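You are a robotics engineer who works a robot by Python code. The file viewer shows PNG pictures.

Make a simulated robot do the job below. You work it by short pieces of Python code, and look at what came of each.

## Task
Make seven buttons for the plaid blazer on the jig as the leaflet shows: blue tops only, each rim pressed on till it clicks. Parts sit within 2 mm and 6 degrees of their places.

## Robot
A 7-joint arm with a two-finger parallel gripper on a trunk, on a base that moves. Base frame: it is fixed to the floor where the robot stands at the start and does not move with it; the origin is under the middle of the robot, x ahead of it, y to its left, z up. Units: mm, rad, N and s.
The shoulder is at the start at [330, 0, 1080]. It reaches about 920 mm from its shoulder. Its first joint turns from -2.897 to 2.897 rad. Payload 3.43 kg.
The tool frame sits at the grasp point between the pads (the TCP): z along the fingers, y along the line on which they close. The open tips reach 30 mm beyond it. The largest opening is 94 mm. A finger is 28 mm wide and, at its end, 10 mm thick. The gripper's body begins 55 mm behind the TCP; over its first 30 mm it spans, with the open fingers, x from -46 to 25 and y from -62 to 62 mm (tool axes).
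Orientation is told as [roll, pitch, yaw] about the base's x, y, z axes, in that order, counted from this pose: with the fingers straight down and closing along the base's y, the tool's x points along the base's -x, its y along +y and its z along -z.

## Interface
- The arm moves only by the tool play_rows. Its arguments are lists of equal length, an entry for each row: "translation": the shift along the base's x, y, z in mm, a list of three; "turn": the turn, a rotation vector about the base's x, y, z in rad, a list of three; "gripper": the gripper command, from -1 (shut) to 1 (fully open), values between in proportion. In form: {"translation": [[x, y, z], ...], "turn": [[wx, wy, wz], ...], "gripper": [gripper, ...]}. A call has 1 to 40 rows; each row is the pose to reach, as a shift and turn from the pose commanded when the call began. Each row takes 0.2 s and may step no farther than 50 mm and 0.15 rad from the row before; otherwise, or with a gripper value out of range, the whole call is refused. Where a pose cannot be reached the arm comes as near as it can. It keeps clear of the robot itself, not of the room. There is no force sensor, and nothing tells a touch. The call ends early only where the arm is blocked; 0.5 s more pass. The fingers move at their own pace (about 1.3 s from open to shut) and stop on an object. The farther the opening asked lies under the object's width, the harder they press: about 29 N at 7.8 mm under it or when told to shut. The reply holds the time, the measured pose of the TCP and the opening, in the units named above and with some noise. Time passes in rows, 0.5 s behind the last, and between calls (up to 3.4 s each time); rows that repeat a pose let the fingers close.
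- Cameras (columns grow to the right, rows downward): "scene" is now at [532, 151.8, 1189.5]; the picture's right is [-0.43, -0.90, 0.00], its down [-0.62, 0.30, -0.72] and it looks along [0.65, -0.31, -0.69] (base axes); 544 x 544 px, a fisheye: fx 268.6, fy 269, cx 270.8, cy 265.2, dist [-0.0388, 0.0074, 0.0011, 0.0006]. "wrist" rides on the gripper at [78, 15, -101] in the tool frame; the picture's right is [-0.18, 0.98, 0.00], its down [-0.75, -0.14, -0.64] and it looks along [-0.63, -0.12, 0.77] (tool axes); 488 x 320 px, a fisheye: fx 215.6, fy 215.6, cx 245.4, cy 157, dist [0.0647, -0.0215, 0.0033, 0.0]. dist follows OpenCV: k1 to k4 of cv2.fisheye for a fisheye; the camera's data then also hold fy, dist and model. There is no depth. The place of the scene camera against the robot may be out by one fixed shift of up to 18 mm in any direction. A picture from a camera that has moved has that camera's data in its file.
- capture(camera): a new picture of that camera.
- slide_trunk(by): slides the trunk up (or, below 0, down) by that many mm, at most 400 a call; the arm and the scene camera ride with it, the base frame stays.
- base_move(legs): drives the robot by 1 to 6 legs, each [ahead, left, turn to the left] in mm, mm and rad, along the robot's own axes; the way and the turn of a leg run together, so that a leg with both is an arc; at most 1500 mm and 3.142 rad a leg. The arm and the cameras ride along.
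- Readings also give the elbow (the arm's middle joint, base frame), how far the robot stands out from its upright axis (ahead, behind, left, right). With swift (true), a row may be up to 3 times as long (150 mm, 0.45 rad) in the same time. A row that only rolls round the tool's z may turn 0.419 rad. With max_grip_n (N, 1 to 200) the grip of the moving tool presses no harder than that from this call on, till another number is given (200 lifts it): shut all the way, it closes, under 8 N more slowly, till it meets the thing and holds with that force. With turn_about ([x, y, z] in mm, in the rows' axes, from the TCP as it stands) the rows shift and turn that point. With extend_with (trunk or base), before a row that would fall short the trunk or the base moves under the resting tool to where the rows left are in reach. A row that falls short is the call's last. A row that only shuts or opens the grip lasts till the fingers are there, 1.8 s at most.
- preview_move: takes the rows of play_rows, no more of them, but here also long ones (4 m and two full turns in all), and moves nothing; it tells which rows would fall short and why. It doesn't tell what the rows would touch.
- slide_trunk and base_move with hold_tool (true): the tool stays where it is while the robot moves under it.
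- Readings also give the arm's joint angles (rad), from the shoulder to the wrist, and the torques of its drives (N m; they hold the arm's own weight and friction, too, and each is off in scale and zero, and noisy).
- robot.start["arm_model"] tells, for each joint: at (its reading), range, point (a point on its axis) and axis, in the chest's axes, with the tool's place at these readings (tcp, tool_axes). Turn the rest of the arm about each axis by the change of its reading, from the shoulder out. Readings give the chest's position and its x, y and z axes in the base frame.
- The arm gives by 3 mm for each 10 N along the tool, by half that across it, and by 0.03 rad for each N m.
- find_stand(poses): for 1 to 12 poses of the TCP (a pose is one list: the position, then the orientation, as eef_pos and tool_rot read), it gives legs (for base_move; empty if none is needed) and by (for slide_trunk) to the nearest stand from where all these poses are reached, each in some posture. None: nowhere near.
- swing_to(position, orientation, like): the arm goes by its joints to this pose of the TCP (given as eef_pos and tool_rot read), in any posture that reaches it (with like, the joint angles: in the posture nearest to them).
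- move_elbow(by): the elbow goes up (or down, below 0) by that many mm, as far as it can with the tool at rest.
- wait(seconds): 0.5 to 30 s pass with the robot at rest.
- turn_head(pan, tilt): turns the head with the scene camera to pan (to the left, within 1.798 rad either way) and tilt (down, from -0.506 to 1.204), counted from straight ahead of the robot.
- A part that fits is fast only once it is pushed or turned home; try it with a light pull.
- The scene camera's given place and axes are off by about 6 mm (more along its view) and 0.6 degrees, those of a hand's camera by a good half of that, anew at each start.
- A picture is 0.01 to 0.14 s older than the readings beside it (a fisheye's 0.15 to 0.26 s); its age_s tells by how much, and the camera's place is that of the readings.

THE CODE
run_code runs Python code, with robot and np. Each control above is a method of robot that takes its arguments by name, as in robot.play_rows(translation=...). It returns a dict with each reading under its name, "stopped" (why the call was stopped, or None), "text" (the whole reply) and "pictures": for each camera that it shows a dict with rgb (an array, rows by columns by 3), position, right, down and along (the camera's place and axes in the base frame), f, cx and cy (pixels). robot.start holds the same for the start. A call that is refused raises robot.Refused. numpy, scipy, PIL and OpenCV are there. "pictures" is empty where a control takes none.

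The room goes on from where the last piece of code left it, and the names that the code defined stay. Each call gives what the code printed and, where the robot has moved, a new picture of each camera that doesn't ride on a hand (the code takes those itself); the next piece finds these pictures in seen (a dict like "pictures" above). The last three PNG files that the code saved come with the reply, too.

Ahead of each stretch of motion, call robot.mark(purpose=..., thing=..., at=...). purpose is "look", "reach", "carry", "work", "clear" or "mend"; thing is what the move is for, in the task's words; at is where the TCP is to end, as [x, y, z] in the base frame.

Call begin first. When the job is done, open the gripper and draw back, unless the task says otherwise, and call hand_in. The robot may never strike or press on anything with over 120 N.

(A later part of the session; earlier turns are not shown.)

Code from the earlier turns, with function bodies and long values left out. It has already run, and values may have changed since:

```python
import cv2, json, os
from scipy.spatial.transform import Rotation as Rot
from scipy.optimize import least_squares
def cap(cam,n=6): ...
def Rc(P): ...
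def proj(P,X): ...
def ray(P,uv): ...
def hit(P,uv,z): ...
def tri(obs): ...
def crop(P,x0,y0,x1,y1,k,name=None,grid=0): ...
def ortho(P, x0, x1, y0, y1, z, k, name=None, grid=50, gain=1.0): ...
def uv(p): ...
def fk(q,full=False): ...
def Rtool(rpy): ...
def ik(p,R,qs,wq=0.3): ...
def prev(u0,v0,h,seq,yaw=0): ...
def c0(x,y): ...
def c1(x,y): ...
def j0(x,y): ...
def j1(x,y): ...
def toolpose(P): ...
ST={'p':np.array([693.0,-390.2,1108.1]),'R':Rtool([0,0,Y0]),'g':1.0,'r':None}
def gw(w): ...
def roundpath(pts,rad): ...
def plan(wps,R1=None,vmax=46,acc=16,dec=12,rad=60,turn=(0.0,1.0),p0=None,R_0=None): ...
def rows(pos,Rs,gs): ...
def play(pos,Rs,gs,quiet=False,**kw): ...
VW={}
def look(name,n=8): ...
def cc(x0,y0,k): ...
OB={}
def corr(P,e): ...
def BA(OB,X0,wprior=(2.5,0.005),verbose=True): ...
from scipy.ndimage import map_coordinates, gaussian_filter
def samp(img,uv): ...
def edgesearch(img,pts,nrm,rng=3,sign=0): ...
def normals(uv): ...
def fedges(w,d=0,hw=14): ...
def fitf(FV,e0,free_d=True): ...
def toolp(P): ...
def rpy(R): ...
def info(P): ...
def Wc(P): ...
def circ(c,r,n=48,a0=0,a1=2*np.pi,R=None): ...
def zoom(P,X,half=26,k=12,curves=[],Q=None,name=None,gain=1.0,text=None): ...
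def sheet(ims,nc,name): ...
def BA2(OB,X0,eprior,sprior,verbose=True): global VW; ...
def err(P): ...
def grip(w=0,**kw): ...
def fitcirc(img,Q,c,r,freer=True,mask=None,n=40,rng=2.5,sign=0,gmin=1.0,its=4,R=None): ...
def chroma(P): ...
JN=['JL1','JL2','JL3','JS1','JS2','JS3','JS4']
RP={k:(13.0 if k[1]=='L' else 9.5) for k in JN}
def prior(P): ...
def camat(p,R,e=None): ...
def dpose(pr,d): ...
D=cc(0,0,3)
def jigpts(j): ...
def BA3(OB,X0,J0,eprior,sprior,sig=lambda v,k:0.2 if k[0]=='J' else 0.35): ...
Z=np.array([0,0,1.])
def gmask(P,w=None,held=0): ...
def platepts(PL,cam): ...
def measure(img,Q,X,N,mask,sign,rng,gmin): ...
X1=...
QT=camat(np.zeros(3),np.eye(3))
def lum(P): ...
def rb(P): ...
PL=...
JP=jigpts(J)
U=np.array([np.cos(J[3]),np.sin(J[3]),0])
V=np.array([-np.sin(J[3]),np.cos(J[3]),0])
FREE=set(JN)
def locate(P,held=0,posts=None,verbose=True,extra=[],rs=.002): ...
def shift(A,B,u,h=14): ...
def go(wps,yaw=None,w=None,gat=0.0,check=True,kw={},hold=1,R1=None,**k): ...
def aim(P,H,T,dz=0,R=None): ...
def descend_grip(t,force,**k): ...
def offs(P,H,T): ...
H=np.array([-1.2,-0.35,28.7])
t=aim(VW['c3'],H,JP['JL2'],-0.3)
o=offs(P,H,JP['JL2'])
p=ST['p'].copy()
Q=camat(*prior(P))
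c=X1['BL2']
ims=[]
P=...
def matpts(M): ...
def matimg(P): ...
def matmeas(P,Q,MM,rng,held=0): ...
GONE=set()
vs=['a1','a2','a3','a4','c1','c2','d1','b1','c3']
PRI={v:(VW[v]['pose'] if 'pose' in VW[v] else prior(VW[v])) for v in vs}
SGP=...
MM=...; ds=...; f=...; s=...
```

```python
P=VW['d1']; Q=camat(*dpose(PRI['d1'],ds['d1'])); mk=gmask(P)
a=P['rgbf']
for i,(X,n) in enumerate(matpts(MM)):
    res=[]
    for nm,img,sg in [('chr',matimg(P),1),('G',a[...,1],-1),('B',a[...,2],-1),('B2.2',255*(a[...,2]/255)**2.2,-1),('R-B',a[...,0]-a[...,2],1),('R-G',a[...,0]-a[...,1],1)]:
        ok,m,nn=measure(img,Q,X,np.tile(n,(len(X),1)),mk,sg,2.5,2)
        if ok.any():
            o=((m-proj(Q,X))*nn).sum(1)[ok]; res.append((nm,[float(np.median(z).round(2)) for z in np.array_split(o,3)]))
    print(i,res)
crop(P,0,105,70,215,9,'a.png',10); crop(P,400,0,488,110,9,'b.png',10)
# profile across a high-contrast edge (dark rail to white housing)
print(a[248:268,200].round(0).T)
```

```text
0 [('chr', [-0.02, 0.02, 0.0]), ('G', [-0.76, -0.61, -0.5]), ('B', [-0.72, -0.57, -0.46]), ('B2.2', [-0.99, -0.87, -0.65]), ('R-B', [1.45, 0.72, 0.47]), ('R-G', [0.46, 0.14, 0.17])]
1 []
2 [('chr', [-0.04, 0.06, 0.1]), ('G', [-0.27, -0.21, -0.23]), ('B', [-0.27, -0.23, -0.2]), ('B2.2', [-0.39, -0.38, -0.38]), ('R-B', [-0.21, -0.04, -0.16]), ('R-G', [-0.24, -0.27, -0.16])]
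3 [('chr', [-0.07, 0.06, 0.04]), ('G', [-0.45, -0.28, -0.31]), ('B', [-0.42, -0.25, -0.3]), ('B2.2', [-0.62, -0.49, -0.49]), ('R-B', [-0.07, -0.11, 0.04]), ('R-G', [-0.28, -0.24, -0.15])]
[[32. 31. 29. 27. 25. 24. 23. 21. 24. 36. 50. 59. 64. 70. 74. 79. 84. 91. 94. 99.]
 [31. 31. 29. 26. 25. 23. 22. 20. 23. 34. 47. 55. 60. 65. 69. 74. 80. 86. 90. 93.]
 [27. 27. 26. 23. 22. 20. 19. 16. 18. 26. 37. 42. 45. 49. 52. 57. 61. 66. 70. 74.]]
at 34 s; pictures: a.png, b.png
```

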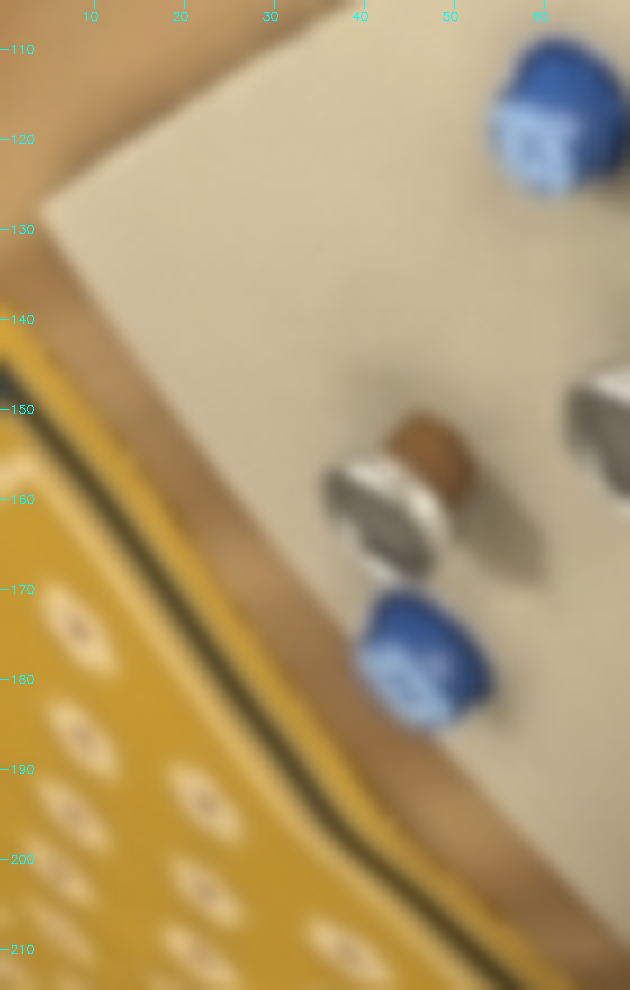

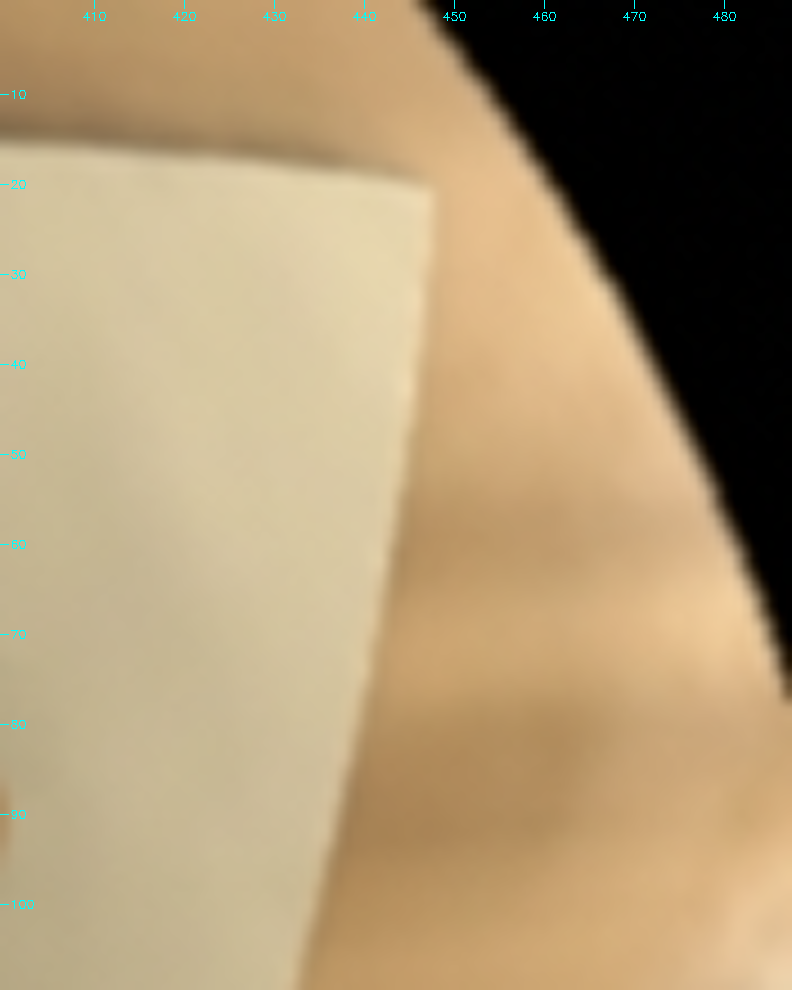

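```python
def matimg(P): a=P['rgbf']; return -a[...,2]*100/a[20:150].mean()
def fitmat(vs,MM,size=None):
    PRI={v:(VW[v]['pose'] if VW[v].get('jig',('pose' in VW[v] and 'onmat' not in VW[v])) else prior(VW[v])) for v in vs}
    SGP={v:(np.array([.15,.15,.15,.001,.001,.001]) if ('pose' in VW[v] and 'onmat' not in VW[v]) else np.array([.7,.7,2 if v in('a1','a2','a3') else .7,.002,.002,.002])) for v in vs}
    ds={v:np.zeros(6) for v in vs}
    for it in range(3):
        MS={v:matmeas(VW[v],camat(*dpose(PRI[v],ds[v])),MM,3 if it==0 else 1.5,held=15) for v in vs}
        def f(x,det=False):
            mp=matpts(x[:6]); out=[]
            for j,v in enumerate(vs):
                d=x[6+6*j:12+6*j]; Q=camat(*dpose(PRI[v],d))
                for i,ok,m,nn in MS[v]:
                    rr=((proj(Q,mp[i][0])-m)*nn).sum(1)[ok]; out.append(np.arcsinh(rr/.4))
                    if det and ok.any(): print(v,i,ok.sum(),np.median(rr).round(2),rr.std().round(2),end=' | ')
                out.append(d/SGP[v])
            return np.concatenate(out+[[(x[4]-350)/5] if size is None else (x[3:5]-size)/.5])
        s=least_squares(f,np.r_[MM,np.concatenate([ds[v] for v in vs])],x_scale='jac'); MM=s.x[:6]; ds={v:s.x[6+6*j:12+6*j] for j,v in enumerate(vs)}
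    print(MM.round(3),np.sqrt(np.diag(np.linalg.inv(s.jac.T@s.jac)))[:6].round(2),s.cost)
    for v in vs: print(v,ds[v].round(4),(dpose(PRI[v],ds[v])[0]-VW[v]['cmd'][0]).round(2))
    return MM,{v:dpose(PRI[v],ds[v]) for v in vs}
MM,PM=fitmat(vs,MM)
```

```text
[773.275 134.7     0.215 511.77  353.92  751.331] [0.28 0.29 0.   1.5  0.55 0.26] 31.768874248166732
a1 [ 0.3288  0.6244  1.1025  0.0007 -0.0003 -0.0006] [-1.37  1.24  0.04]
a2 [ 0.7726  0.6585  0.9768  0.0007 -0.0002  0.0004] [0.21 1.03 0.  ]
a3 [-0.3926  0.3402  0.2788  0.0004  0.0004 -0.0005] [ 0.36  0.8  -0.26]
a4 [-0.342   0.0801 -0.3784  0.0012  0.0009 -0.0004] [ 0.36  0.75 -1.25]
c1 [-0.4937 -0.0995  0.6838 -0.0018  0.0006 -0.0001] [ 0.11 -0.25 -0.06]
c2 [ 0.5225  0.086  -0.8012  0.0016  0.0011  0.0001] [ 0.4  -1.27 -0.65]
d1 [-0.4582 -1.0474 -0.5602 -0.0029  0.0011  0.    ] [-0.3  -1.51 -0.5 ]
b1 [ 0.0077  0.0073  0.0017 -0.0001  0.0005  0.0005] [-0.01  0.44  0.58]
c3 [-0.0049 -0.0368  0.0335 -0.0004  0.0006  0.0001] [ 0.83  0.13 -0.34]
at 34 s; pictures: none, as the robot has not moved
```

```python
for v in PM:
    if 'pose' not in VW[v]: VW[v]['pose']=PM[v]; VW[v]['Q']=camat(*PM[v]); VW[v]['onmat']=True
def locmat(P,held=0,verbose=True):
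    pr=prior(P); d=np.zeros(6); mp=matpts(MM)
    for it in range(3):
        MS=matmeas(P,camat(*dpose(pr,d)),MM,3 if it==0 else 1.5,held)
        def f(d):
            Q=camat(*dpose(pr,d)); return np.concatenate([np.arcsinh(((proj(Q,mp[i][0])-m)*nn).sum(1)[ok]/.4) for i,ok,m,nn in MS]+[d/np.array([.8,.8,.8,.002,.002,.002])])
        s=least_squares(f,d,x_scale=[1,1,1,.005,.005,.005]); d=s.x
    p,R=dpose(pr,d); P['pose']=(p,R); P['Q']=camat(p,R); P['onmat']=True
    if verbose: print('locmat',p.round(2),'-cmd',(p-P['cmd'][0]).round(2),'-prior',d[:3].round(2),'rpy',rpy(R).round(4),'sd',np.sqrt(np.diag(np.linalg.inv(s.jac.T@s.jac)))[:3].round(2),[int(m[1].sum()) for m in MS],round(s.cost,1))
    return p,R
o=[]
for v,u in [('c1',D(968,296)),('d1',D(1181,276)),('c2',None)]:
    P=VW[v]; Q=P['Q']
    c=hit(Q,u,763.5)[0] if u is not None else c
    a=P['rgbf']; c,rr,m,e=fitcirc(a[...,0],Q,c,3,sign=1,rng=2); o.append((Q,proj(Q,c)[0])); print(c,rr,e)
print('stand1',tri(o))
for k in ['BL1','BL2','BL3','BS1','BS2','BS3','gr1','gr2','red3','RS3','RL2','RL3','TS3','RS1']:
    o=[(VW[v]['Q'],OB[(v,k)]) for v in ['a1','a2','a3'] if (v,k) in OB]
    if len(o)>1: X,e=tri(o); print(k,X.round(1),(X-X1[k]).round(1),len(o))
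```

```text
[846.77094164  84.54174556 763.5       ] 3.4549119645874957 0.06376349944522498
[846.84163949  84.69902364 763.5       ] 3.4696647024897507 0.12680550330513407
[847.20631604  84.26620226 763.5       ] 3.611422531141377 0.07586799382980508
stand1 (array([846.56199015,  84.01314065, 764.36469174]), [array([-0.3,  0.2]), array([0., 0.]), array([ 0.3, -0.2])])
BL1 [847.4  84.3 766.4] [ 1.3  0.6 -1.2] 2
BL2 [860.2  22.3 766.5] [ 1.5 -0.4 -1.2] 2
BL3 [876.6 -43.  761.3] [ 4.8 -5.  -6.4] 3
BS1 [ 888.3 -102.3  765.1] [ 2.9 -3.5 -2.8] 3
BS2 [ 901.9 -164.   765.3] [ 3.  -4.8 -2.7] 3
BS3 [ 911.9 -218.3  770.1] [-0.4  1.6  2.1] 2
gr1 [932.3  70.4 757.5] [ 3.1  0.2 -2. ] 2
gr2 [957.2 -50.7 759.5] [ 1.6 -0.4 -0.1] 2
red3 [ 973.5 -113.9  756.7] [ 4.  -3.  -2.5] 3
RS3 [ 970.4 -197.1  755.7] [ 3.4 -3.9 -2.1] 3
RL2 [1033.8 -194.6  755.7] [ 4.6 -4.1 -2.4] 3
RL3 [1064.4 -262.1  754.3] [ 7.5 -7.9 -3.8] 3
at 34 s; pictures: none, as the robot has not moved
```

```python
def plate_top(cam):
    out=[]
    for X,n,fc in platepts(PL,cam):
        X=X.copy(); X[:,2]=PL[4]; out.append((X,n,fc))
    return out
def platemeas(P,Q,rng,held,free):
    occ=gmask(P,held=held).astype(np.uint8); out=[]; i1=rb(P); i2=lum(P)*100/P['rgbf'][20:150].mean()
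    for k in JN:
        r_=RP[k] if k in free else RP[k]+4.5; h=0 if k in free else 15
        cv2.fillConvexPoly(occ,cv2.convexHull(proj(Q,np.r_[circ(JP[k]+Z*h,r_+3,16),circ(JP[k]-Z*16,RP[k]+3,16)]).round().astype(np.int32)),1)
    for i,(X,n,fc) in enumerate(plate_top(Q['position'])):
        ok,m,nn=measure(i2 if fc else i1,Q,X,np.tile(n,(len(X),1)),occ>0,-1 if fc else 1,rng,3); out.append((i,X[ok],m[ok],nn[ok],fc))
    return out
def joint(vs,MM):
    PRI={v:prior(VW[v]) for v in vs}; ds={v:np.r_[VW[v]['pose'][0]-PRI[v][0],Rot.from_matrix(VW[v]['pose'][1]@PRI[v][1].T).as_rotvec()] for v in vs}
    for it in range(3):
        MS={v:matmeas(VW[v],camat(*dpose(PRI[v],ds[v])),MM,2 if it==0 else 1.5,held=15) for v in vs}
        PS={v:platemeas(VW[v],camat(*dpose(PRI[v],ds[v])),2 if it==0 else 1.5,15,set(JN[3:])) for v in vs}
        def f(x,det=False):
            mp=matpts(x[:6]); out=[]
            for j,v in enumerate(vs):
                d=x[7+6*j:13+6*j]; Q=camat(*dpose(PRI[v],d))
                if det: print(); print(v,(dpose(PRI[v],d)[0]-VW[v]['cmd'][0]).round(2),d[3:].round(4),end=' ')
                for i,ok,m,nn in MS[v]:
                    rr=((proj(Q,mp[i][0])-m)*nn).sum(1)[ok]; out.append(np.arcsinh(rr/.4))
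                    if det and ok.any(): print('m',i,ok.sum(),np.median(rr).round(2),end=' | ')
                for i,X,m,nn,fc in PS[v]:
                    if len(X):
                        rr=((proj(Q,X)-m)*nn).sum(1)+fc*x[6]; out.append(np.arcsinh(rr/.4))
                        if det: print('p',i,len(X),np.median(rr).round(2),end=' | ')
                out.append(d/np.array([1.2,1.2,1.5,.002,.002,.002]))
            return np.concatenate(out+[[x[6]/.2]])
        s=least_squares(f,np.r_[MM,0,np.concatenate([ds[v] for v in vs])],x_scale='jac'); MM=s.x[:6]; ds={v:s.x[7+6*j:13+6*j] for j,v in enumerate(vs)}
    f(s.x,True); print(); print(s.x[:7].round(3),np.sqrt(np.diag(np.linalg.inv(s.jac.T@s.jac)))[:7].round(2),s.cost)
    return MM,{v:dpose(PRI[v],ds[v]) for v in vs}
vs=['a1','a2','a3','a4','c1','c2','d1','b1','b2','c3','c4']
MM2,PM2=joint(vs,MM)
for nm,PP in (('old',PM),('new',PM2)):
    o=[];o2=[]
    for v,u in [('c1',D(968,296)),('d1',D(1181,276)),('c2',None)]:
        P=VW[v]; Q=camat(*PP[v]); c=hit(Q,u,764)[0] if u is not None else c
        c,rr,m,e=fitcirc(P['rgbf'][...,0],Q,c,3.4,sign=1,rng=2); o.append((Q,proj(Q,c)[0]))
    X,e=tri(o); Q=camat(*PP['d1']); c=fitcirc(VW['d1']['rgbf'][...,0],Q,hit(Q,D(970,299),X[2])[0],3.4,sign=1,rng=2)[0]; print(nm,X.round(2),np.linalg.norm(c-X), PP['a4'][0][2]-X[2],PP['c2'][0][2]-X[2])
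```

```text
a1 [-1.05  1.53 -2.77] [ 0.0006 -0.0004 -0.0006] m 0 49 -0.01 | m 2 11 0.12 | p 0 21 0.03 | p 1 7 0.17 | p 2 13 0.23 | p 3 5 0.11 | 
a2 [ 0.55  1.24 -1.04] [-0.0006  0.0001 -0.0002] m 0 39 -0.04 | m 2 10 0.14 | m 3 4 0.05 | p 0 13 -0.02 | p 1 7 0.09 | p 2 11 0.18 | 
a3 [ 0.65  0.54 -0.17] [ 0.0015  0.001  -0.001 ] m 0 33 -0.02 | m 2 9 0.13 | m 3 6 -0.02 | p 0 10 -0.08 | p 1 6 0.05 | p 2 11 0.15 | 
a4 [ 0.62  0.7  -1.57] [ 0.0014  0.0009 -0.0008] m 0 33 -0.01 | m 2 12 0.11 | m 3 6 -0.02 | p 0 10 -0.04 | p 1 6 0.1 | p 2 11 0.13 | 
c1 [ 0.32 -0.65  0.05] [0.0001 0.0006 0.0005] m 0 44 -0.01 | m 2 17 -0.09 | m 3 17 -0.01 | p 0 7 -0.02 | p 1 6 -0.14 | p 2 14 -0.15 | 
c2 [ 0.5  -0.82 -1.21] [0.0014 0.0004 0.0005] m 0 40 -0.02 | m 2 17 -0.06 | m 3 11 -0.01 | p 0 5 0.12 | p 1 7 -0.08 | p 2 14 -0.17 | 
d1 [ 0.01 -2.23 -0.53] [-0.0002  0.0014  0.0007] m 0 50 -0.0 | m 2 28 -0.12 | m 3 19 -0.01 | p 0 1 0.27 | p 1 7 -0.23 | p 2 14 -0.42 | 
b1 [-0.06  0.34  0.79] [-0.0016  0.0008  0.0021] m 1 12 0.09 | m 2 26 -0.03 | p 0 13 0.04 | p 1 7 -0.02 | p 2 14 -0.06 | p 3 11 -0.03 | 
b2 [ 0.33  0.2  -0.37] [-0.0009  0.0008  0.0007] m 1 13 -0.05 | m 2 22 -0.08 | p 0 13 -0.01 | p 1 5 0.05 | p 2 9 -0.1 | p 3 11 0.03 | 
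c3 [ 0.87  0.47 -0.36] [-0.0011  0.0015  0.0011] m 1 15 -0.0 | m 2 23 -0.06 | p 0 7 0.01 | p 1 4 0.1 | p 2 14 -0.02 | p 3 11 0.0 | 
c4 [1.19 0.45 0.16] [-0.0005  0.0019 -0.0002] m 1 16 -0.05 | m 2 22 -0.11 | p 0 7 0.01 | p 1 4 0.08 | p 2 14 -0.06 | p 3 11 -0.05 | 
[773.465 134.589   0.216 510.359 354.225 751.316   0.119] [0.21 0.25 0.   1.58 0.52 0.16 0.1 ] 69.57076254971095
old [846.56  84.01 764.36] 62.76385766913092 27.83121327453614 29.789051674446682
new [847.15  84.47 763.32] 63.35067091242284 28.562323288778543 30.272136440620557
at 34 s; pictures: none, as the robot has not moved
```

```python
Q=camat(*PM2['d1']); st2=fitcirc(VW['d1']['rgbf'][...,0],Q,hit(Q,D(970,299),763.3)[0],3.4,sign=1,rng=2)[0]; st1=np.array([847.15,84.47,763.3]); print(st2)
ims=[]
for v,c in [('a3',st1),('a3',st2),('a2',st2),('c1',st2)]:
    ims.append(zoom(VW[v],c,26,8,[circ(c+Z*5.3,13.5,36),circ(c+Z*7,13.5,36)],Q=camat(*PM2[v]),text=v,gain=1.3))
for v,k in [('b4','JL1'),('c3','JL1'),('c5','JL1'),('c5','JL2')]:
    c=JP[k]; ims.append(zoom(VW[v],c,26,8,[circ(c+Z*5.3,13.5,36),circ(c+Z*7,13.5,36)],Q=VW[v]['Q'],text=v,gain=1.3))
for v,c in [('d1',st1),('d1',st2),('c1',st1),('c2',st1)]:
    ims.append(zoom(VW[v],c,17,12,[circ(c,7,24),circ(c,3.4,12),circ([c[0],c[1],751.3],7,24)],Q=camat(*PM2[v]),text=v,gain=1.3))
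sheet(ims,4,'a.png')
```

```text
[860.64426918  22.58108184 763.3       ]
at 34 s; pictures: a.png
```

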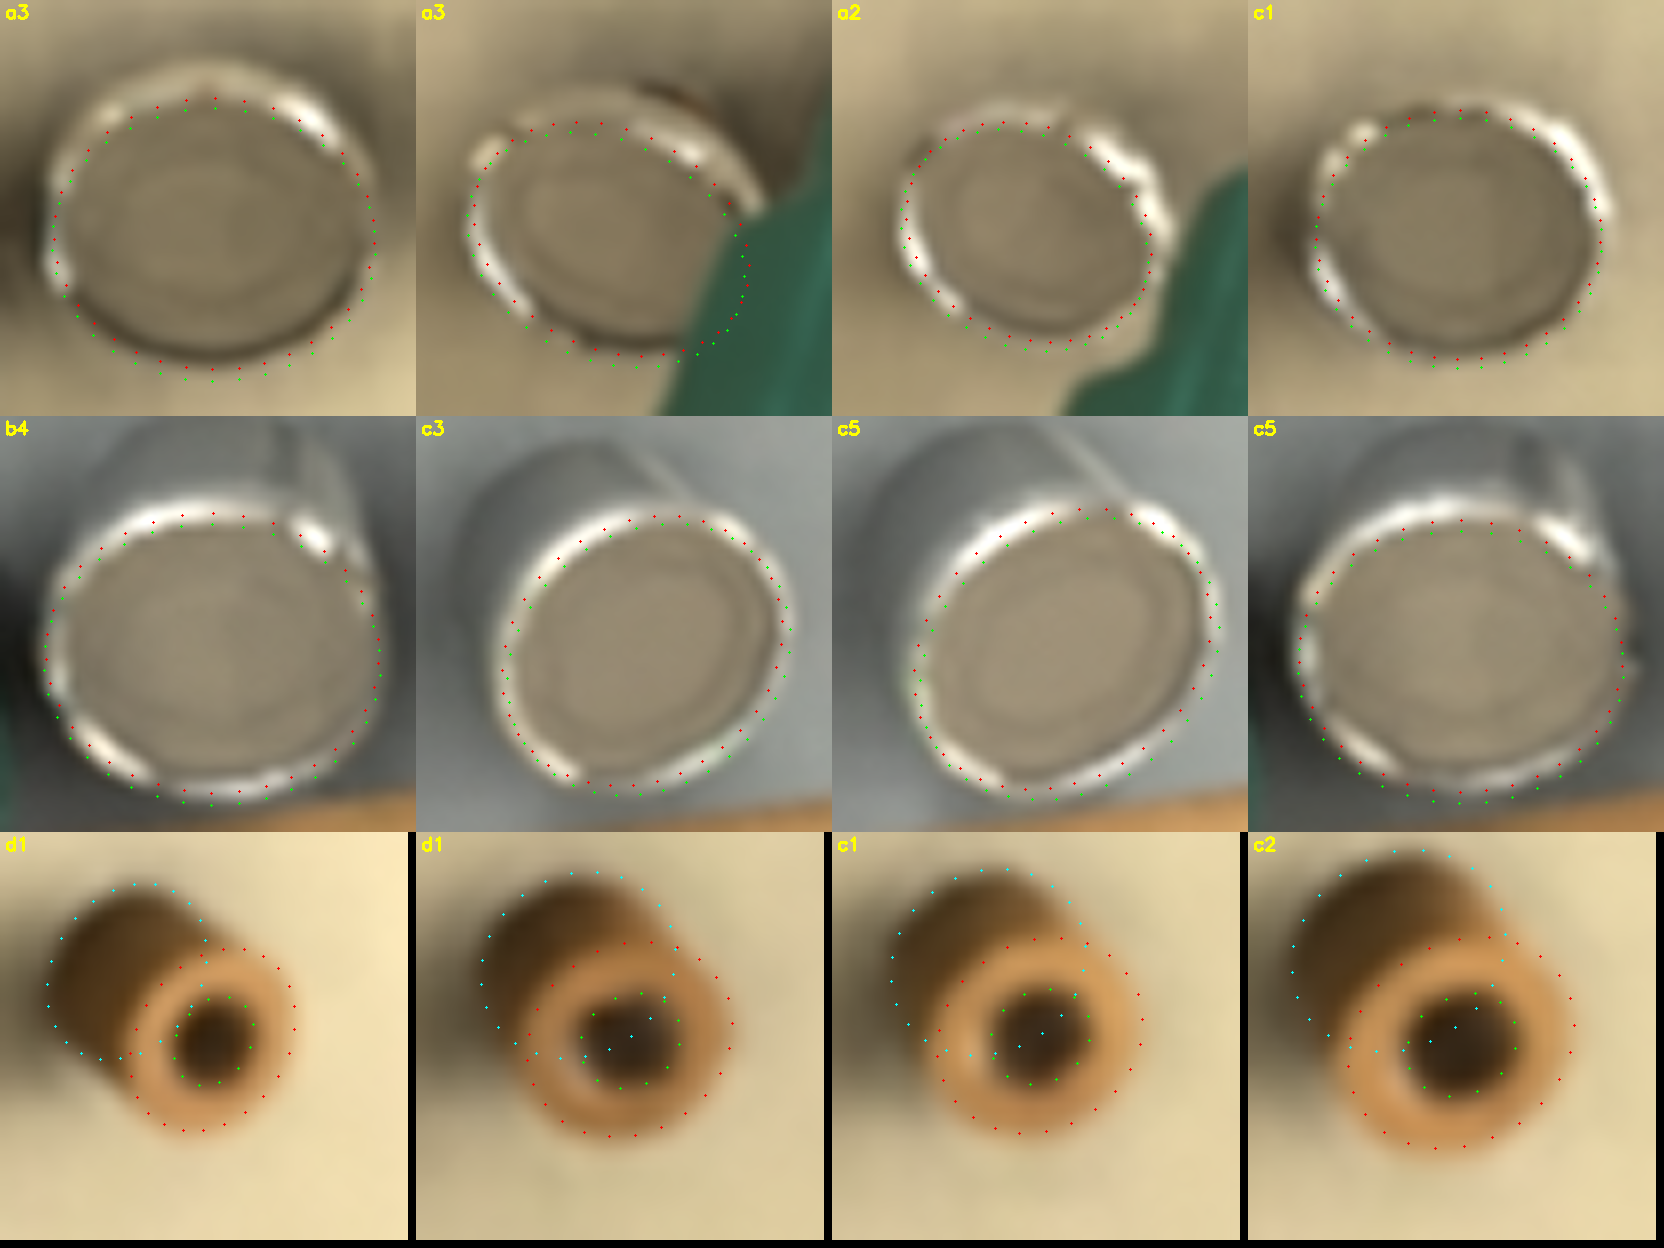

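```python
_mm=matmeas
def matmeas(P,Q,MM,rng,held=0):
    out=_mm(P,Q,MM,rng,held); mp=matpts(MM)
    return [(i,ok&(((Q['position']-mp[i][0])@mp[i][1])<-3),m,nn) for i,ok,m,nn in out]
MM2,PM2=joint(vs,MM)
def standtop(v,Q,c):
    P=VW[v]; a=P['rgbf']; img=gaussian_filter(100*(a[...,0]-a[...,1])/a[20:150].mean(),.4); cen=proj(Q,c)[0]; dn=proj(Q,c+Z)[0]-cen; dn/=np.linalg.norm(dn)
    return fitcirc(img,Q,c,7,sign=-1,rng=2)
o=[]
for v,u in [('c1',D(968,296)),('d1',D(1181,276)),('c2',None)]:
    Q=camat(*PM2[v]); c=hit(Q,u,765.5)[0] if u is not None else c; c,rr,m,e=standtop(v,Q,c); o.append((Q,proj(Q,c)[0])); print(c,rr,e)
X,e=tri(o); Q=camat(*PM2['d1']); c=standtop('d1',Q,hit(Q,D(970,299),X[2])[0])[0]; print(X.round(2),e,np.linalg.norm(c-X), PM2['a4'][0][2]-X[2],PM2['c2'][0][2]-X[2])
```

```text
a1 [-1.27  0.59 -1.43] [-0.0006  0.0001 -0.    ] m 2 9 0.02 | m 3 5 -0.0 | p 0 21 0.01 | p 1 7 0.01 | p 2 13 0.05 | p 3 5 -0.01 | 
a2 [ 0.44  0.56 -0.7 ] [-0.0003  0.0001 -0.    ] m 2 7 0.08 | m 3 7 -0.01 | p 0 13 -0.01 | p 1 7 -0.05 | p 2 11 0.0 | 
a3 [1.08 0.19 0.04] [0.0007 0.0001 0.0004] m 2 6 -0.03 | m 3 9 0.0 | p 0 10 -0.02 | p 1 6 -0.03 | p 2 11 -0.02 | 
a4 [ 0.9   0.24 -1.25] [0.0007 0.0004 0.0004] m 2 10 0.0 | m 3 9 0.03 | p 0 10 0.03 | p 1 6 -0.02 | p 2 11 -0.0 | 
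c1 [ 0.34 -0.04  0.08] [-0.0008  0.0006  0.0006] m 2 15 -0.02 | m 3 18 0.01 | p 0 7 -0.06 | p 1 6 -0.05 | p 2 14 -0.02 | 
c2 [ 0.04 -0.27 -0.93] [ 0.0001  0.0005 -0.0002] m 2 15 0.05 | m 3 13 -0.03 | p 0 5 -0.02 | p 1 7 0.02 | p 2 14 0.04 | 
d1 [-0.6  -0.55 -0.5 ] [-0.0012  0.0008  0.0004] m 2 27 0.01 | m 3 17 0.02 | p 0 1 0.04 | p 1 7 0.0 | p 2 14 0.0 | 
b1 [0.02 0.18 0.94] [-0.0004 -0.      0.0007] m 1 12 0.02 | p 0 13 0.02 | p 1 8 0.01 | p 2 14 -0.04 | p 3 11 0.01 | 
b2 [ 0.25  0.12 -0.3 ] [ 0.0001 -0.      0.001 ] m 1 14 -0.02 | p 0 13 0.0 | p 1 5 0.03 | p 2 10 -0.02 | p 3 11 0.02 | 
c3 [ 0.8   0.36 -0.34] [-0.0003  0.0004  0.0009] m 1 16 -0.03 | p 0 7 -0.01 | p 1 4 0.02 | p 2 14 -0.0 | p 3 11 0.02 | 
c4 [1.07 0.36 0.17] [0.0005 0.0003 0.0002] m 1 16 0.0 | p 0 7 0.01 | p 1 4 0.07 | p 2 14 0.01 | p 3 11 -0.01 | 
[820.152 143.428   0.215 502.101 302.622 754.329   0.101] [9.16 2.12 0.   1.92 9.57 0.52 0.1 ] 17.32244971902999
[846.30841418  83.73089021 765.5       ] 7.136076932023127 0.08182561022747357
[845.92018386  83.90565533 765.5       ] 7.135944769928585 0.15502875429754118
[845.93480807  83.68990274 765.5       ] 7.100644693101134 0.09999665398246463
[845.82  83.48 766.03] [array([ 0. , -0.3]), array([-0. ,  0.1]), array([0. , 0.2])] 62.200379235204515 26.163969211762264 27.841836186287196
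at 34 s; pictures: none, as the robot has not moved
```

```python
def matmeas(P,Q,MM,rng,held=0):
    out=_mm(P,Q,MM,rng,held); mp=matpts(MM)
    return [(i,ok&(((Q['position']-mp[i][0])@mp[i][1])<14),m,nn) for i,ok,m,nn in out]
for v in PM2: 
    if VW[v].get('onmat'): VW[v]['pose']=PM2[v]; VW[v]['Q']=camat(*PM2[v])
MM=np.array([773.6,133.4,0.215,502,350,754.3])
MM,PM2=joint(vs,MM)
for v in PM2: 
    if VW[v].get('onmat'): VW[v]['pose']=PM2[v]; VW[v]['Q']=camat(*PM2[v])
ZM=MM[5]
o=[]
for v,u in [('c1',D(968,296)),('d1',D(1181,276)),('c2',None)]:
    Q=camat(*PM2[v]); c=hit(Q,u,766)[0] if u is not None else c; c,rr,m,e=standtop(v,Q,c); o.append((Q,proj(Q,c)[0]))
st1,e=tri(o); Q=camat(*PM2['d1']); st2=standtop('d1',Q,hit(Q,D(970,299),st1[2])[0])[0]; print(st1.round(2),st2.round(2),np.linalg.norm(st2-st1), PM2['a4'][0][2]-st1[2],PM2['c2'][0][2]-st1[2])
for k in ['BL1','BL2','BL3','BS1','BS2','BS3','gr1','gr2','red3','RS3','RL2','RL3','TS3','RS1']:
    o=[(VW[v]['Q'],OB[(v,k)]) for v in ['a1','a2','a3'] if (v,k) in OB]
    if len(o)>1: X,e=tri(o); print(k,X.round(1),(X-X1[k]).round(1),len(o))
```

```text
a1 [-1.31  0.58 -1.33] [-0.0008  0.0002 -0.0002] m 2 11 -0.03 | m 3 8 -0.01 | p 0 21 0.02 | p 1 7 0.0 | p 2 13 0.04 | p 3 5 -0.01 | 
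a2 [ 0.65  0.59 -0.69] [-0.0004  0.0002  0.0008] m 0 39 -0.02 | m 2 10 0.02 | m 3 7 -0.03 | p 0 13 -0.02 | p 1 7 -0.03 | p 2 11 0.0 | 
a3 [1.01 0.19 0.06] [0.0007 0.0002 0.0001] m 2 9 0.04 | m 3 8 -0.0 | p 0 10 -0.01 | p 1 6 -0.03 | p 2 11 -0.02 | 
a4 [ 0.81  0.24 -1.23] [ 0.0007  0.0006 -0.    ] m 2 12 -0.01 | m 3 8 0.02 | p 0 10 0.04 | p 1 6 -0.02 | p 2 11 -0.01 | 
c1 [ 0.32 -0.12  0.17] [-0.0008  0.001   0.0006] m 2 17 -0.02 | m 3 17 -0.01 | p 0 7 -0.06 | p 1 6 -0.05 | p 2 14 -0.03 | 
c2 [-0.05 -0.24 -0.91] [ 0.0001  0.0007 -0.0006] m 2 17 -0.02 | m 3 13 -0.02 | p 0 5 -0.01 | p 1 7 0.03 | p 2 14 0.05 | 
d1 [-0.45 -0.57 -0.41] [-0.0013  0.0014  0.0008] m 2 28 -0.01 | m 3 19 -0.02 | p 0 1 0.07 | p 1 7 0.01 | p 2 14 0.01 | 
b1 [0.02 0.18 0.94] [-0.0004 -0.      0.0007] m 1 12 0.01 | p 0 13 0.02 | p 1 8 0.02 | p 2 14 -0.04 | p 3 11 0.01 | 
b2 [ 0.25  0.12 -0.31] [ 0.0001 -0.      0.001 ] m 1 14 -0.02 | p 0 13 0.0 | p 1 5 0.03 | p 2 10 -0.02 | p 3 11 0.02 | 
c3 [ 0.8   0.38 -0.34] [-0.0004  0.0004  0.0009] m 1 16 -0.03 | p 0 7 -0.01 | p 1 4 0.02 | p 2 14 -0.0 | p 3 11 0.02 | 
c4 [1.07 0.38 0.17] [0.0004 0.0002 0.0002] m 1 16 -0.01 | p 0 7 0.01 | p 1 4 0.07 | p 2 14 0.01 | p 3 11 -0.02 | 
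[773.56  133.055   0.216 501.93  350.331 754.297   0.093] [0.42 0.37 0.   1.86 0.82 0.48 0.1 ] 21.12517489334295
[845.87  83.53 765.95] [859.18  22.74 765.95] 62.2387286862999 26.266636470082858 27.94161528077609
BL1 [844.8  83.7 771.8] [-1.3  0.1  4.2] 2
BL2 [858.7  22.9 769. ] [-0.1  0.2  1.3] 2
BL3 [874.7 -40.9 764.3] [ 2.9 -2.9 -3.4] 3
BS1 [886.7 -99.6 767.5] [ 1.2 -0.9 -0.4] 3
BS2 [ 900.4 -160.8  767.4] [ 1.4 -1.5 -0.6] 3
BS3 [ 911.  -216.4  771. ] [-1.3  3.5  3. ] 2
gr1 [928.9  70.2 760.6] [-0.3 -0.   1.2] 2
gr2 [954.8 -49.4 761.3] [-0.8  0.9  1.7] 2
red3 [ 970.1 -110.7  759.5] [0.6 0.1 0.2] 3
RS3 [ 967.7 -193.3  758. ] [ 0.7 -0.1  0.1] 3
RL2 [1029.9 -190.5  758.1] [ 0.7 -0.1  0.1] 3
RL3 [1060.5 -257.5  756.5] [ 3.6 -3.3 -1.6] 3
at 34 s; pictures: none, as the robot has not moved
```

```python
def matmeas(P,Q,MM,rng,held=0):
    out=_mm(P,Q,MM,rng,held); mp=matpts(MM)
    return [(i,ok&(((Q['position']-mp[i][0])@mp[i][1])<32),m,nn) for i,ok,m,nn in out]
BN=['BL1','BL2','BL3','BS1','BS2','BS3','BS4']
dv=(st2-st1); dv[2]=0; dv=dv/np.linalg.norm(dv)*62.15
SEAT={k:st1+dv*i for i,k in enumerate(BN)}
print({k:(SEAT[k]-X1[k]).round(1) for k in BN})
P=VW['d1']; p,R=locmat(P); c=SEAT['BL3']
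ims=[zoom(P,c,30,9,[circ(c+Z*5.2,14)],Q=P['Q'])]
t=aim(P,np.array([0,-0.35,28.0]),c+0.3*U,0.5); print(t)
r=descend_grip(t,12,dec=8)
P=look('d2',4); pg,Rg=locmat(P,held=15); H=(c-pg)@Rg; print('seat in tool',H.round(2))
robot.mark(purpose='carry',thing='third large back to the jig',at=[946,322,800])
p=ST['p'].copy(); T=JP['JL3']-0.6*U
r=go([p+Z*50,[T[0],T[1],845],[T[0],T[1],814]],rad=[35,28],acc=12,dec=8,hold=2)
P=look('d3',4); p,R=locate(P,held=15)
h=np.array([H[0],-0.35,H[2]])
ims+=[zoom(VW[v],[0,0,25],30,9,[circ(h-Z*5.2,14.0,24)],Q=QT) for v in ['d2','d3']]
for k in ['JL1','JL2']:
    c=JP[k]; ims.append(zoom(P,c,22,12,[circ(c+Z*5.2,13.5,36)],Q=P['Q'],text=k))
sheet(ims,3,'a.png')
```

```text
{'BL1': array([-0.2, -0.1, -1.7]), 'BL2': array([ 0.4,  0.1, -1.8]), 'BL3': array([ 0.7,  0.1, -1.7]), 'BS1': array([ 0.3,  0.1, -1.9]), 'BS2': array([ 0. , -0.1, -2. ]), 'BS3': array([ 0.1, -0.1, -2. ]), 'BS4': array([ 0.4, -0.1, -1.9])}
locmat [871.67 -38.72 814.69] -cmd [-0.13 -0.75 -0.31] -prior [-0.29 -0.29 -0.37] rpy [0.0004 0.0025 0.2047] sd [0.13 0.56 0.22] [50, 0, 28, 19] 4.0
[872.88214317 -36.72894489 794.76736228]
t 36.9 n 5 cmd [872.9 -36.7 794.8] err [-0.4 -1.2 -0.1] rot [0.0, 0.001, 0.203] w 27.6 elb [776.7, -351.0, 1101.1] q [ 1.14  1.54 -2.05  2.45  1.17 -1.3   1.37] ch 1131.4
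locmat [873.67 -37.11 794.28] -cmd [ 0.78 -0.38 -0.49] -prior [ 1.24  0.2  -0.5 ] rpy [-0.0003  0.003   0.2047] sd [0.12 0.58 0.22] [46, 0, 28, 16] 5.1
seat in tool [ 1.26 -0.51 28.33]
t 40.2 n 16 cmd [945.1 322.3 814. ] err [-0.5 -0.7 -0.3] rot [0.0, 0.001, 0.203] w 27.6 elb [892.9, -13.8, 1085.4] q [ 0.14  1.47 -1.77  1.64  1.46 -1.38  1.52] ch 1129.8
loc [945.74 321.93 813.81] -cmd [ 0.64 -0.4  -0.19] -prior [0.33 0.13 0.47] rpy [0.0019 0.0024 0.2053] sd [0.09 0.09 0.12] e1:6/0.05 e2:12/0.13 e3:10/0.06 JS2:15/0.32 JS3:19/0.30 JS4:24/0.25 JS1:6/1.35
at 40 s; pictures: scene, a.png
```

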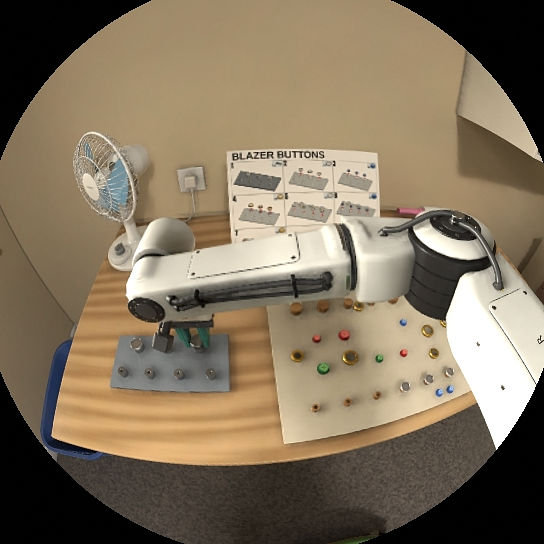

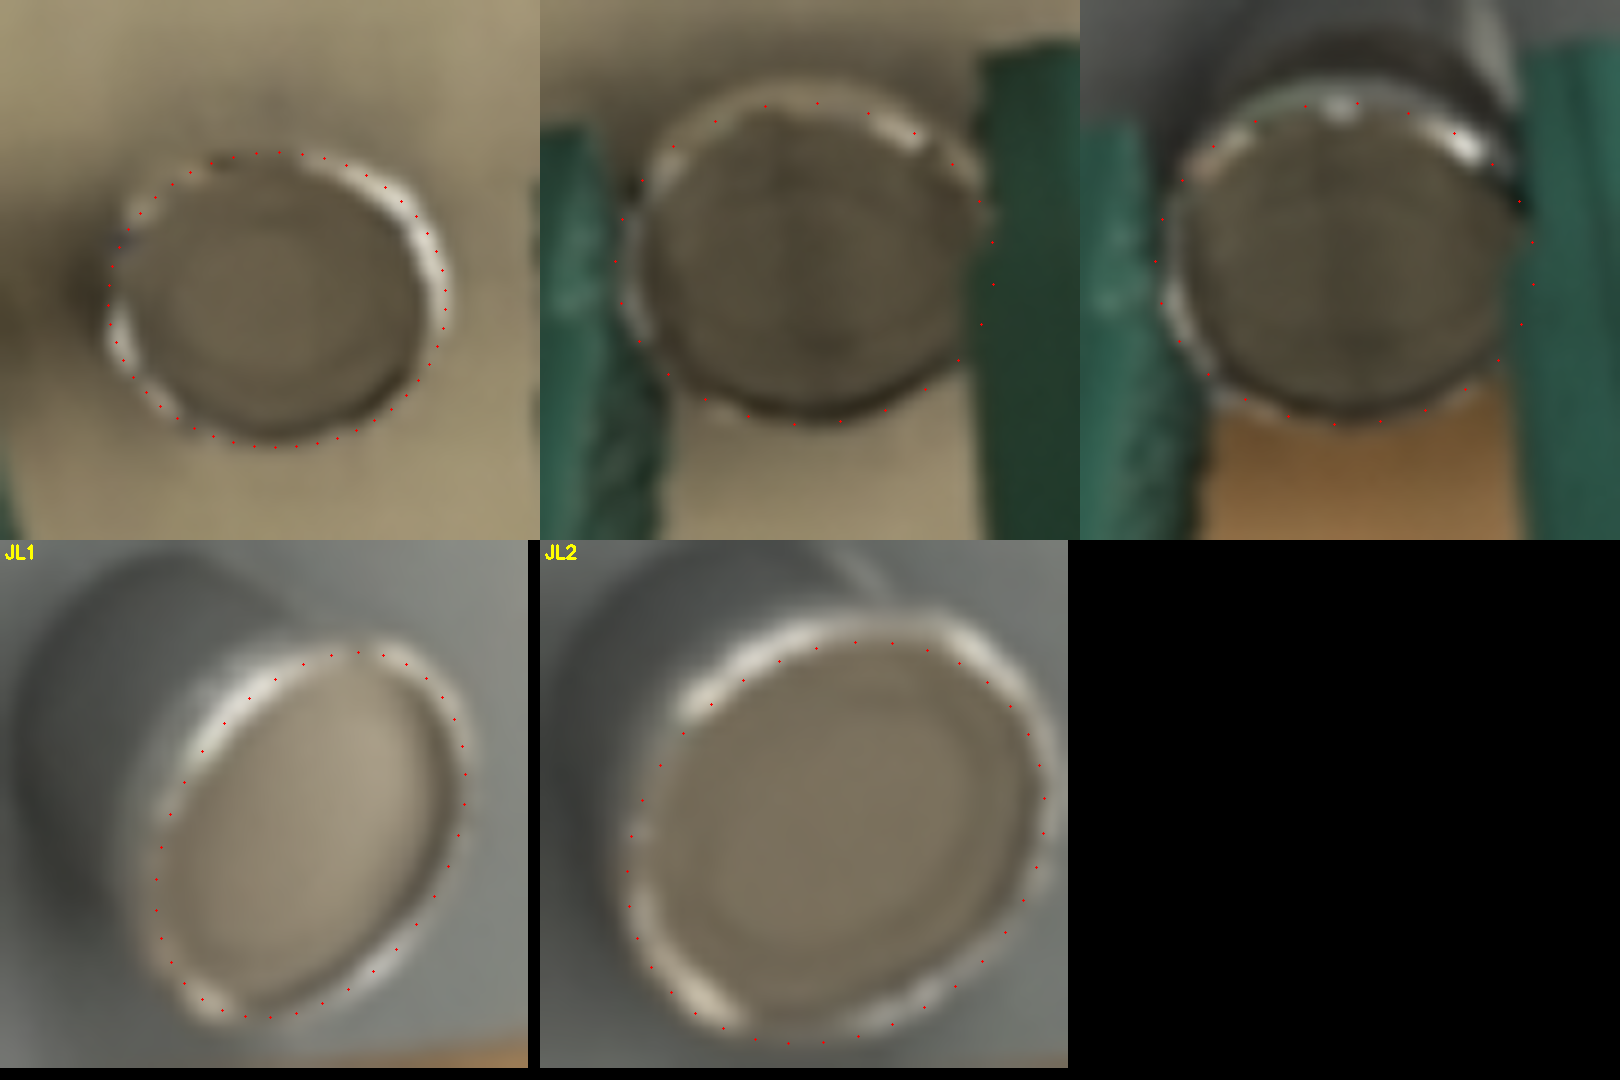

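```python
def locate(P,held=0,verbose=True,rs=.002,useposts=True):
    pr=prior(P); d=np.zeros(6); mk=gmask(P,held=held); i2=chroma(P)
    for it in range(3):
        Q=camat(*dpose(pr,d)); M=[]; rng=3 if it==0 else 1.5
        for i,X,m,nn,fc in platemeas(P,Q,rng,held,FREE): M.append((X,m-nn*(0.09*fc),nn,.25,'e%d'%i))
        for k in (FREE if useposts else []):
            dd=JP[k]-Q['position']
            if np.hypot(dd[0],dd[1])>-0.9*dd[2]: continue
            X=circ(JP[k],RP[k],24); ok,m,nn=measure(i2,Q,X,(X-JP[k])/RP[k],mk,-1,rng,1.0)
            if ok.sum()>=14: M.append((X[ok],m[ok],nn[ok],.5,k))
        M=[m for m in M if len(m[0])]
        XX=np.concatenate([m[0] for m in M]); mm=np.concatenate([m[1] for m in M]); nn=np.concatenate([m[2] for m in M]); sg=np.concatenate([np.full(len(m[0]),m[3]) for m in M])
        f=lambda d:((proj(camat(*dpose(pr,d)),XX)-mm)*nn).sum(1)/sg
        w=np.ones(len(XX))
        for k2 in range(4):
            s=least_squares(lambda d:np.r_[f(d)*w,d/np.array([1,1,1,rs,rs,rs])],d,x_scale=[1,1,1,.005,.005,.005]); d=s.x; w=1/np.sqrt(1+f(d)**2)
    p,R=dpose(pr,d); P['pose']=(p,R); Q=camat(p,R); P['Q']=Q
    if verbose:
        print('loc',p.round(2),'-cmd',(p-P['cmd'][0]).round(2),'-prior',d[:3].round(2),'rpy',rpy(R).round(4),'sd',np.sqrt(np.diag(np.linalg.inv(s.jac.T@s.jac)))[:3].round(2),' '.join('%s:%d/%.2f'%(m[4],len(m[0]),np.median(np.abs(((proj(Q,m[0])-m[1])*m[2]).sum(1)))) for m in M))
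    return p,R
locate(VW['d3'],held=15)
H=np.array([1.2,-0.35,28.3]); offs(VW['d3'],H,JP['JL3'])
t=aim(VW['d3'],H,JP['JL3'],-0.5)
r=go([t],vmax=5,dec=3,acc=8)
P=look('d4',4); p,R=locate(P,held=15); o=offs(P,H,JP['JL3']); print(shift(VW['d3'],P,(241,128),17))
ims=[zoom(P,JP['JL3'],40,10,[circ(JP['JL3']+5.2*Z,14)],Q=P['Q'])]
if o[2]<1.5:
    robot.mark(purpose='clear',thing='third large back',at=(ST['p']+[0,0,30]).round().tolist())
    r=grip(40); FREE.discard('JL3')
    P=look('d5',4); p,R=locate(P); offs(P,H,JP['JL3'])
    ims.append(zoom(P,JP['JL3'],40,10,[circ(JP['JL3']+5.2*Z,14)],Q=P['Q']))
sheet(ims,2,'a.png')
```

```text
loc [945.74 321.93 813.78] -cmd [ 0.63 -0.41 -0.22] -prior [0.32 0.12 0.45] rpy [0.0019 0.002  0.2053] sd [0.1  0.11 0.13] e1:6/0.05 e2:12/0.13 e3:10/0.07 JS2:15/0.35 JS3:19/0.29 JS4:24/0.26
offset u,v,z [-1.34 -0.81 13.14]
t 41.4 n 5 cmd [946.2 323.4 800.4] err [0.9 0.4 0.2] rot [0.0, 0.001, 0.203] w 27.6 elb [893.2, -10.0, 1077.6] q [ 0.14  1.45 -1.78  1.63  1.44 -1.37  1.52] ch 1129.9
loc [946.53 322.63 800.01] -cmd [ 0.29 -0.78 -0.35] -prior [-0.21 -0.53 -0.69] rpy [0.0013 0.0017 0.2057] sd [0.08 0.1  0.12] e1:4/0.15 e2:12/0.06 e3:9/0.05 JS2:15/0.18 JS3:18/0.36 JS4:24/0.21
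offset u,v,z [-0.4  -0.31 -0.63]
(array([0.18241882, 0.0327301 ]), 0.9478848431308121)
t 42.6 n 1 cmd [946.2 323.4 800.4] err [ 1.1  0.1 -0.4] rot [-0.001, 0.005, 0.205] w 39.5 elb [893.7, -9.5, 1076.9] q [ 0.14  1.45 -1.78  1.62  1.44 -1.37  1.52] ch 1129.8
loc [946.9  322.75 799.23] -cmd [ 0.66 -0.66 -1.12] -prior [-0.08 -0.28 -0.91] rpy [0.0009 0.0025 0.2057] sd [0.08 0.1  0.12] e1:4/0.18 e2:11/0.05 e3:8/0.01 JS2:15/0.24 JS3:18/0.29 JS4:24/0.29
offset u,v,z [-0.04 -0.28 -1.41]
at 43 s; pictures: scene, a.png
```

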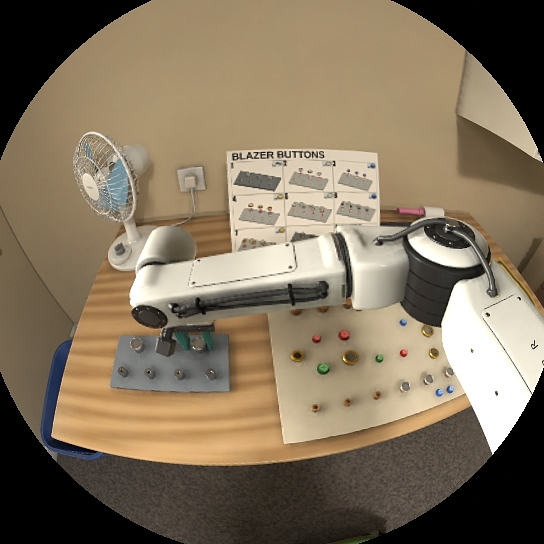

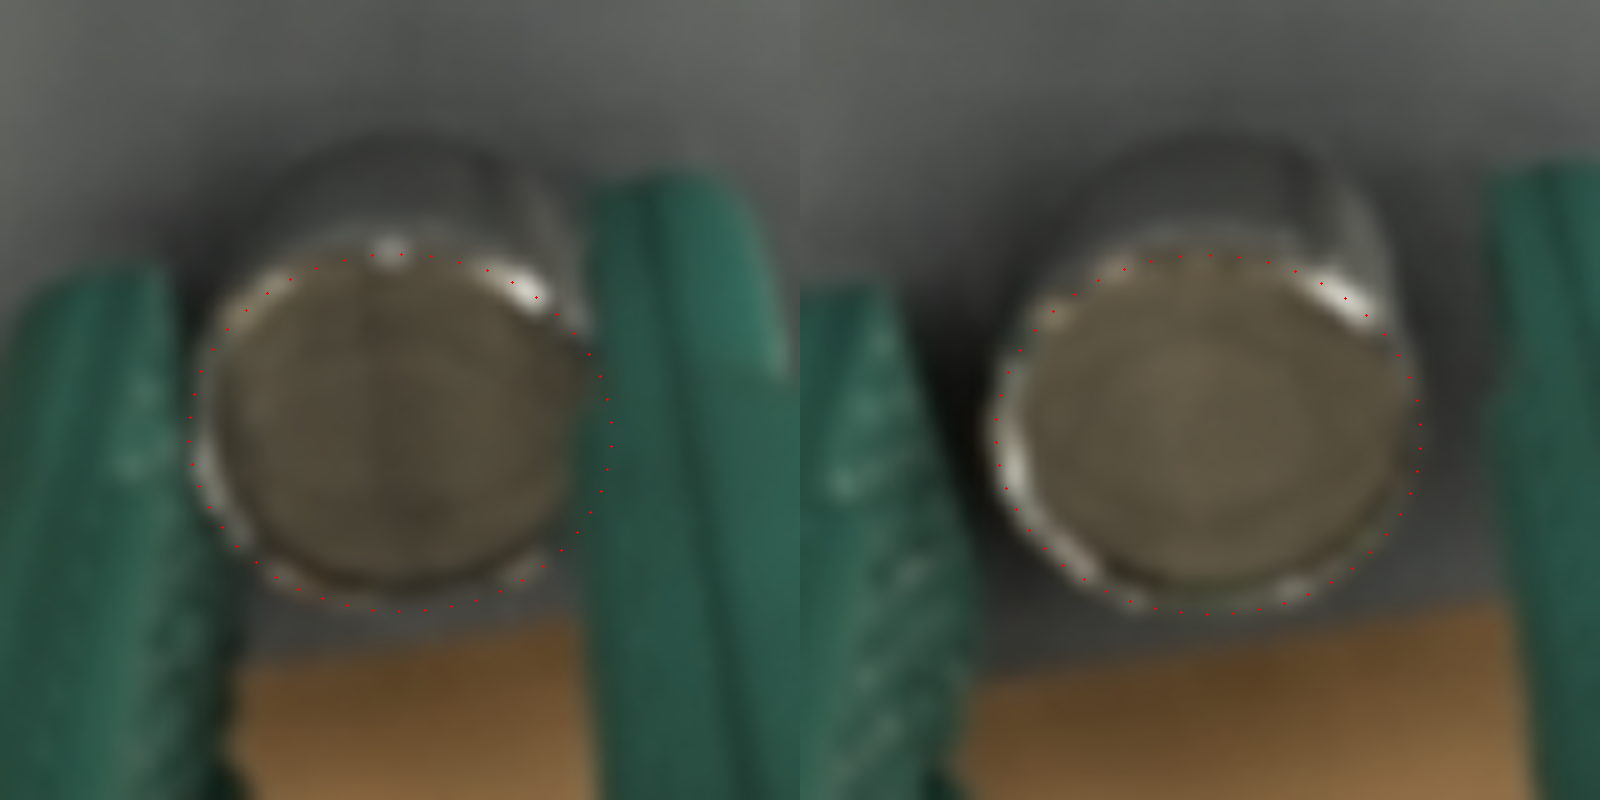

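```python
locmat(VW['d2'],held=15)
def sil(Q,c,prof,x0,y0,n,ss=6):
    m=np.zeros((n*ss,n*ss),np.uint8); rings=[((proj(Q,circ(np.array(c)+Z*z,r,40))-[x0,y0]+.5)*ss-.5) for r,z in prof]
    for a,b in zip(rings[:-1],rings[1:]): cv2.fillConvexPoly(m,cv2.convexHull((np.r_[a,b]*16).round().astype(np.int32)),255,cv2.LINE_AA,4)
    return m
def outline(Q,c,prof):
    # silhouette points (pixels) and outward normals of a body of revolution
    rings=[proj(Q,circ(np.array(c)+Z*z,r,72)) for r,z in prof]; cen=np.mean([r.mean(0) for r in rings],0)
    a=np.linspace(0,2*np.pi,48,endpoint=False); d=np.stack([np.cos(a),np.sin(a)],1); rad=np.zeros(48); N=np.zeros((48,2))
    for A_,B_ in zip(rings[:-1],rings[1:]):
        pts=np.r_[A_,B_]; h=pts[cv2.convexHull(pts.astype(np.float32),returnPoints=False)[:,0]]; e=np.roll(h,-1,0)-h; n=np.stack([e[:,1],-e[:,0]],1); n/=np.linalg.norm(n,axis=1)[:,None]+1e-12
        n*=np.sign(((h-h.mean(0))*n).sum(1))[:,None]; off=((h-cen)*n).sum(1); dn=d@n.T
        tin=np.where(dn>1e-9,off/np.where(dn>1e-9,dn,1),1e9); t=tin.min(1); tlo=np.where(dn<-1e-9,off/np.where(dn<-1e-9,dn,1),-1e9).max(1); ok=(t>tlo)&(t>rad)
        N[ok]=n[tin.argmin(1)][ok]; rad[ok]=t[ok]
    return cen+d*rad[:,None],N
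def keyimg(P,kind):
    a=P['rgbf']*100/P['rgbf'][20:150].mean(); R_,G_,B_=a[...,0],a[...,1],a[...,2]
    if kind=='b': return B_/.74-R_
    if kind=='g': return G_/.91-R_+0.25*(R_.max()-R_)*0
    if kind=='r': return R_*.91-G_
    if kind=='y': return R_*.74-B_
def normkey(P,kind):
    a=P['rgbf']; L=a.sum(2)/3+8; return gaussian_filter(keyimg(P,kind)*a[20:150].mean()/np.sqrt(L*120),.3)
def kindof(k): return {'T':'b','g':'g','r':'r','R':'y'}[k[0]]
def fitrev(items,pf,x0,sp,XY,held=15,show=None):
    names=sorted({k for v,k in items}); x=np.r_[x0,np.concatenate([XY[k][:2] for k in names])]; n0=len(x0)
    cen=lambda x,k:np.r_[x[n0+2*names.index(k):][:2],ZM]
    for it in range(4):
        M=[]
        for v,k in items:
            P=VW[v]; uv,nn=outline(P['Q'],cen(x,k),pf(x)); m,g,o=edgesearch(normkey(P,kindof(k)),uv,nn,2.5 if it<1 else 1.5,-1); mk=gmask(P,held=held); ui=np.clip(uv.round().astype(int),0,[487,319])
            M.append((v,k,m,nn,(g>2)&~mk[ui[:,1],ui[:,0]]))
        def f(x):
            out=[]
            for v,k,m,nn,ok in M:
                uv,n2=outline(VW[v]['Q'],cen(x,k),pf(x)); out.append(((uv-m)*nn).sum(1)[ok]/.3)
            return np.concatenate(out+[(x[:n0]-x0)/sp])
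        s=least_squares(f,x,loss='soft_l1',diff_step=None,x_scale=1.0,jac='3-point'); x=s.x
    print(x[:n0].round(2),np.sqrt(np.diag(np.linalg.pinv(s.jac.T@s.jac)))[:n0].round(2),'rms',(np.median(np.abs(s.fun))*.3).round(2),{k:cen(x,k)[:2].round(1).tolist() for k in names})
    ims=[zoom(VW[v],cen(x,k)+Z*5,17,10,[outline(VW[v]['Q'],cen(x,k),pf(x))[0],circ(cen(x,k)+Z*pf(x)[-1][1],pf(x)[-1][0],24)],Q=VW[v]['Q'],text=v+k,gain=1.2) for v,k in items]
    return x[:n0],{k:cen(x,k) for k in names},ims
pf=lambda x:[(x[0],0),(x[0],x[1]),(x[2],x[3]),(x[4],x[5])]
xl,XL,im1=fitrev([('a1','gr1'),('a2','gr1'),('d1','gr1'),('d2','gr1'),('d1','TL3')],pf,np.array([12,2,10,5,9.5,11]),np.array([2,1,2,2,2,3]),X1)
xs,XS,im2=fitrev([('a1','gr2'),('a2','gr2'),('d1','gr2'),('d1','TS3'),('d2','TS3'),('d1','TS4'),('d2','TS4'),('c1','TS3'),('c1','red3'),('a4','red3')],pf,np.array([8.5,2,6.5,5,6,11]),np.array([2,1,2,2,2,3]),X1)
sheet(im1+im2,5,'a.png')
```

```text
locmat [873.67 -37.11 794.28] -cmd [ 0.78 -0.38 -0.49] -prior [ 1.24  0.2  -0.5 ] rpy [-0.0003  0.003   0.2047] sd [0.12 0.58 0.22] [46, 0, 28, 16] 5.1
[ 9.24  1.97 11.5   2.16  9.56 10.26] [0.29 1.   0.12 0.22 0.19 0.3 ] rms 0.14 {'TL3': [966.2, -314.4], 'gr1': [930.7, 69.9]}
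[ 7.95  1.69  7.46 -0.24  6.48  8.59] [0.07 0.31 0.24 0.83 0.09 0.12] rms 0.16 {'TS3': [871.0, -189.9], 'TS4': [875.6, -221.7], 'gr2': [959.6, -52.4], 'red3': [973.0, -113.2]}
at 43 s; pictures: a.png
```

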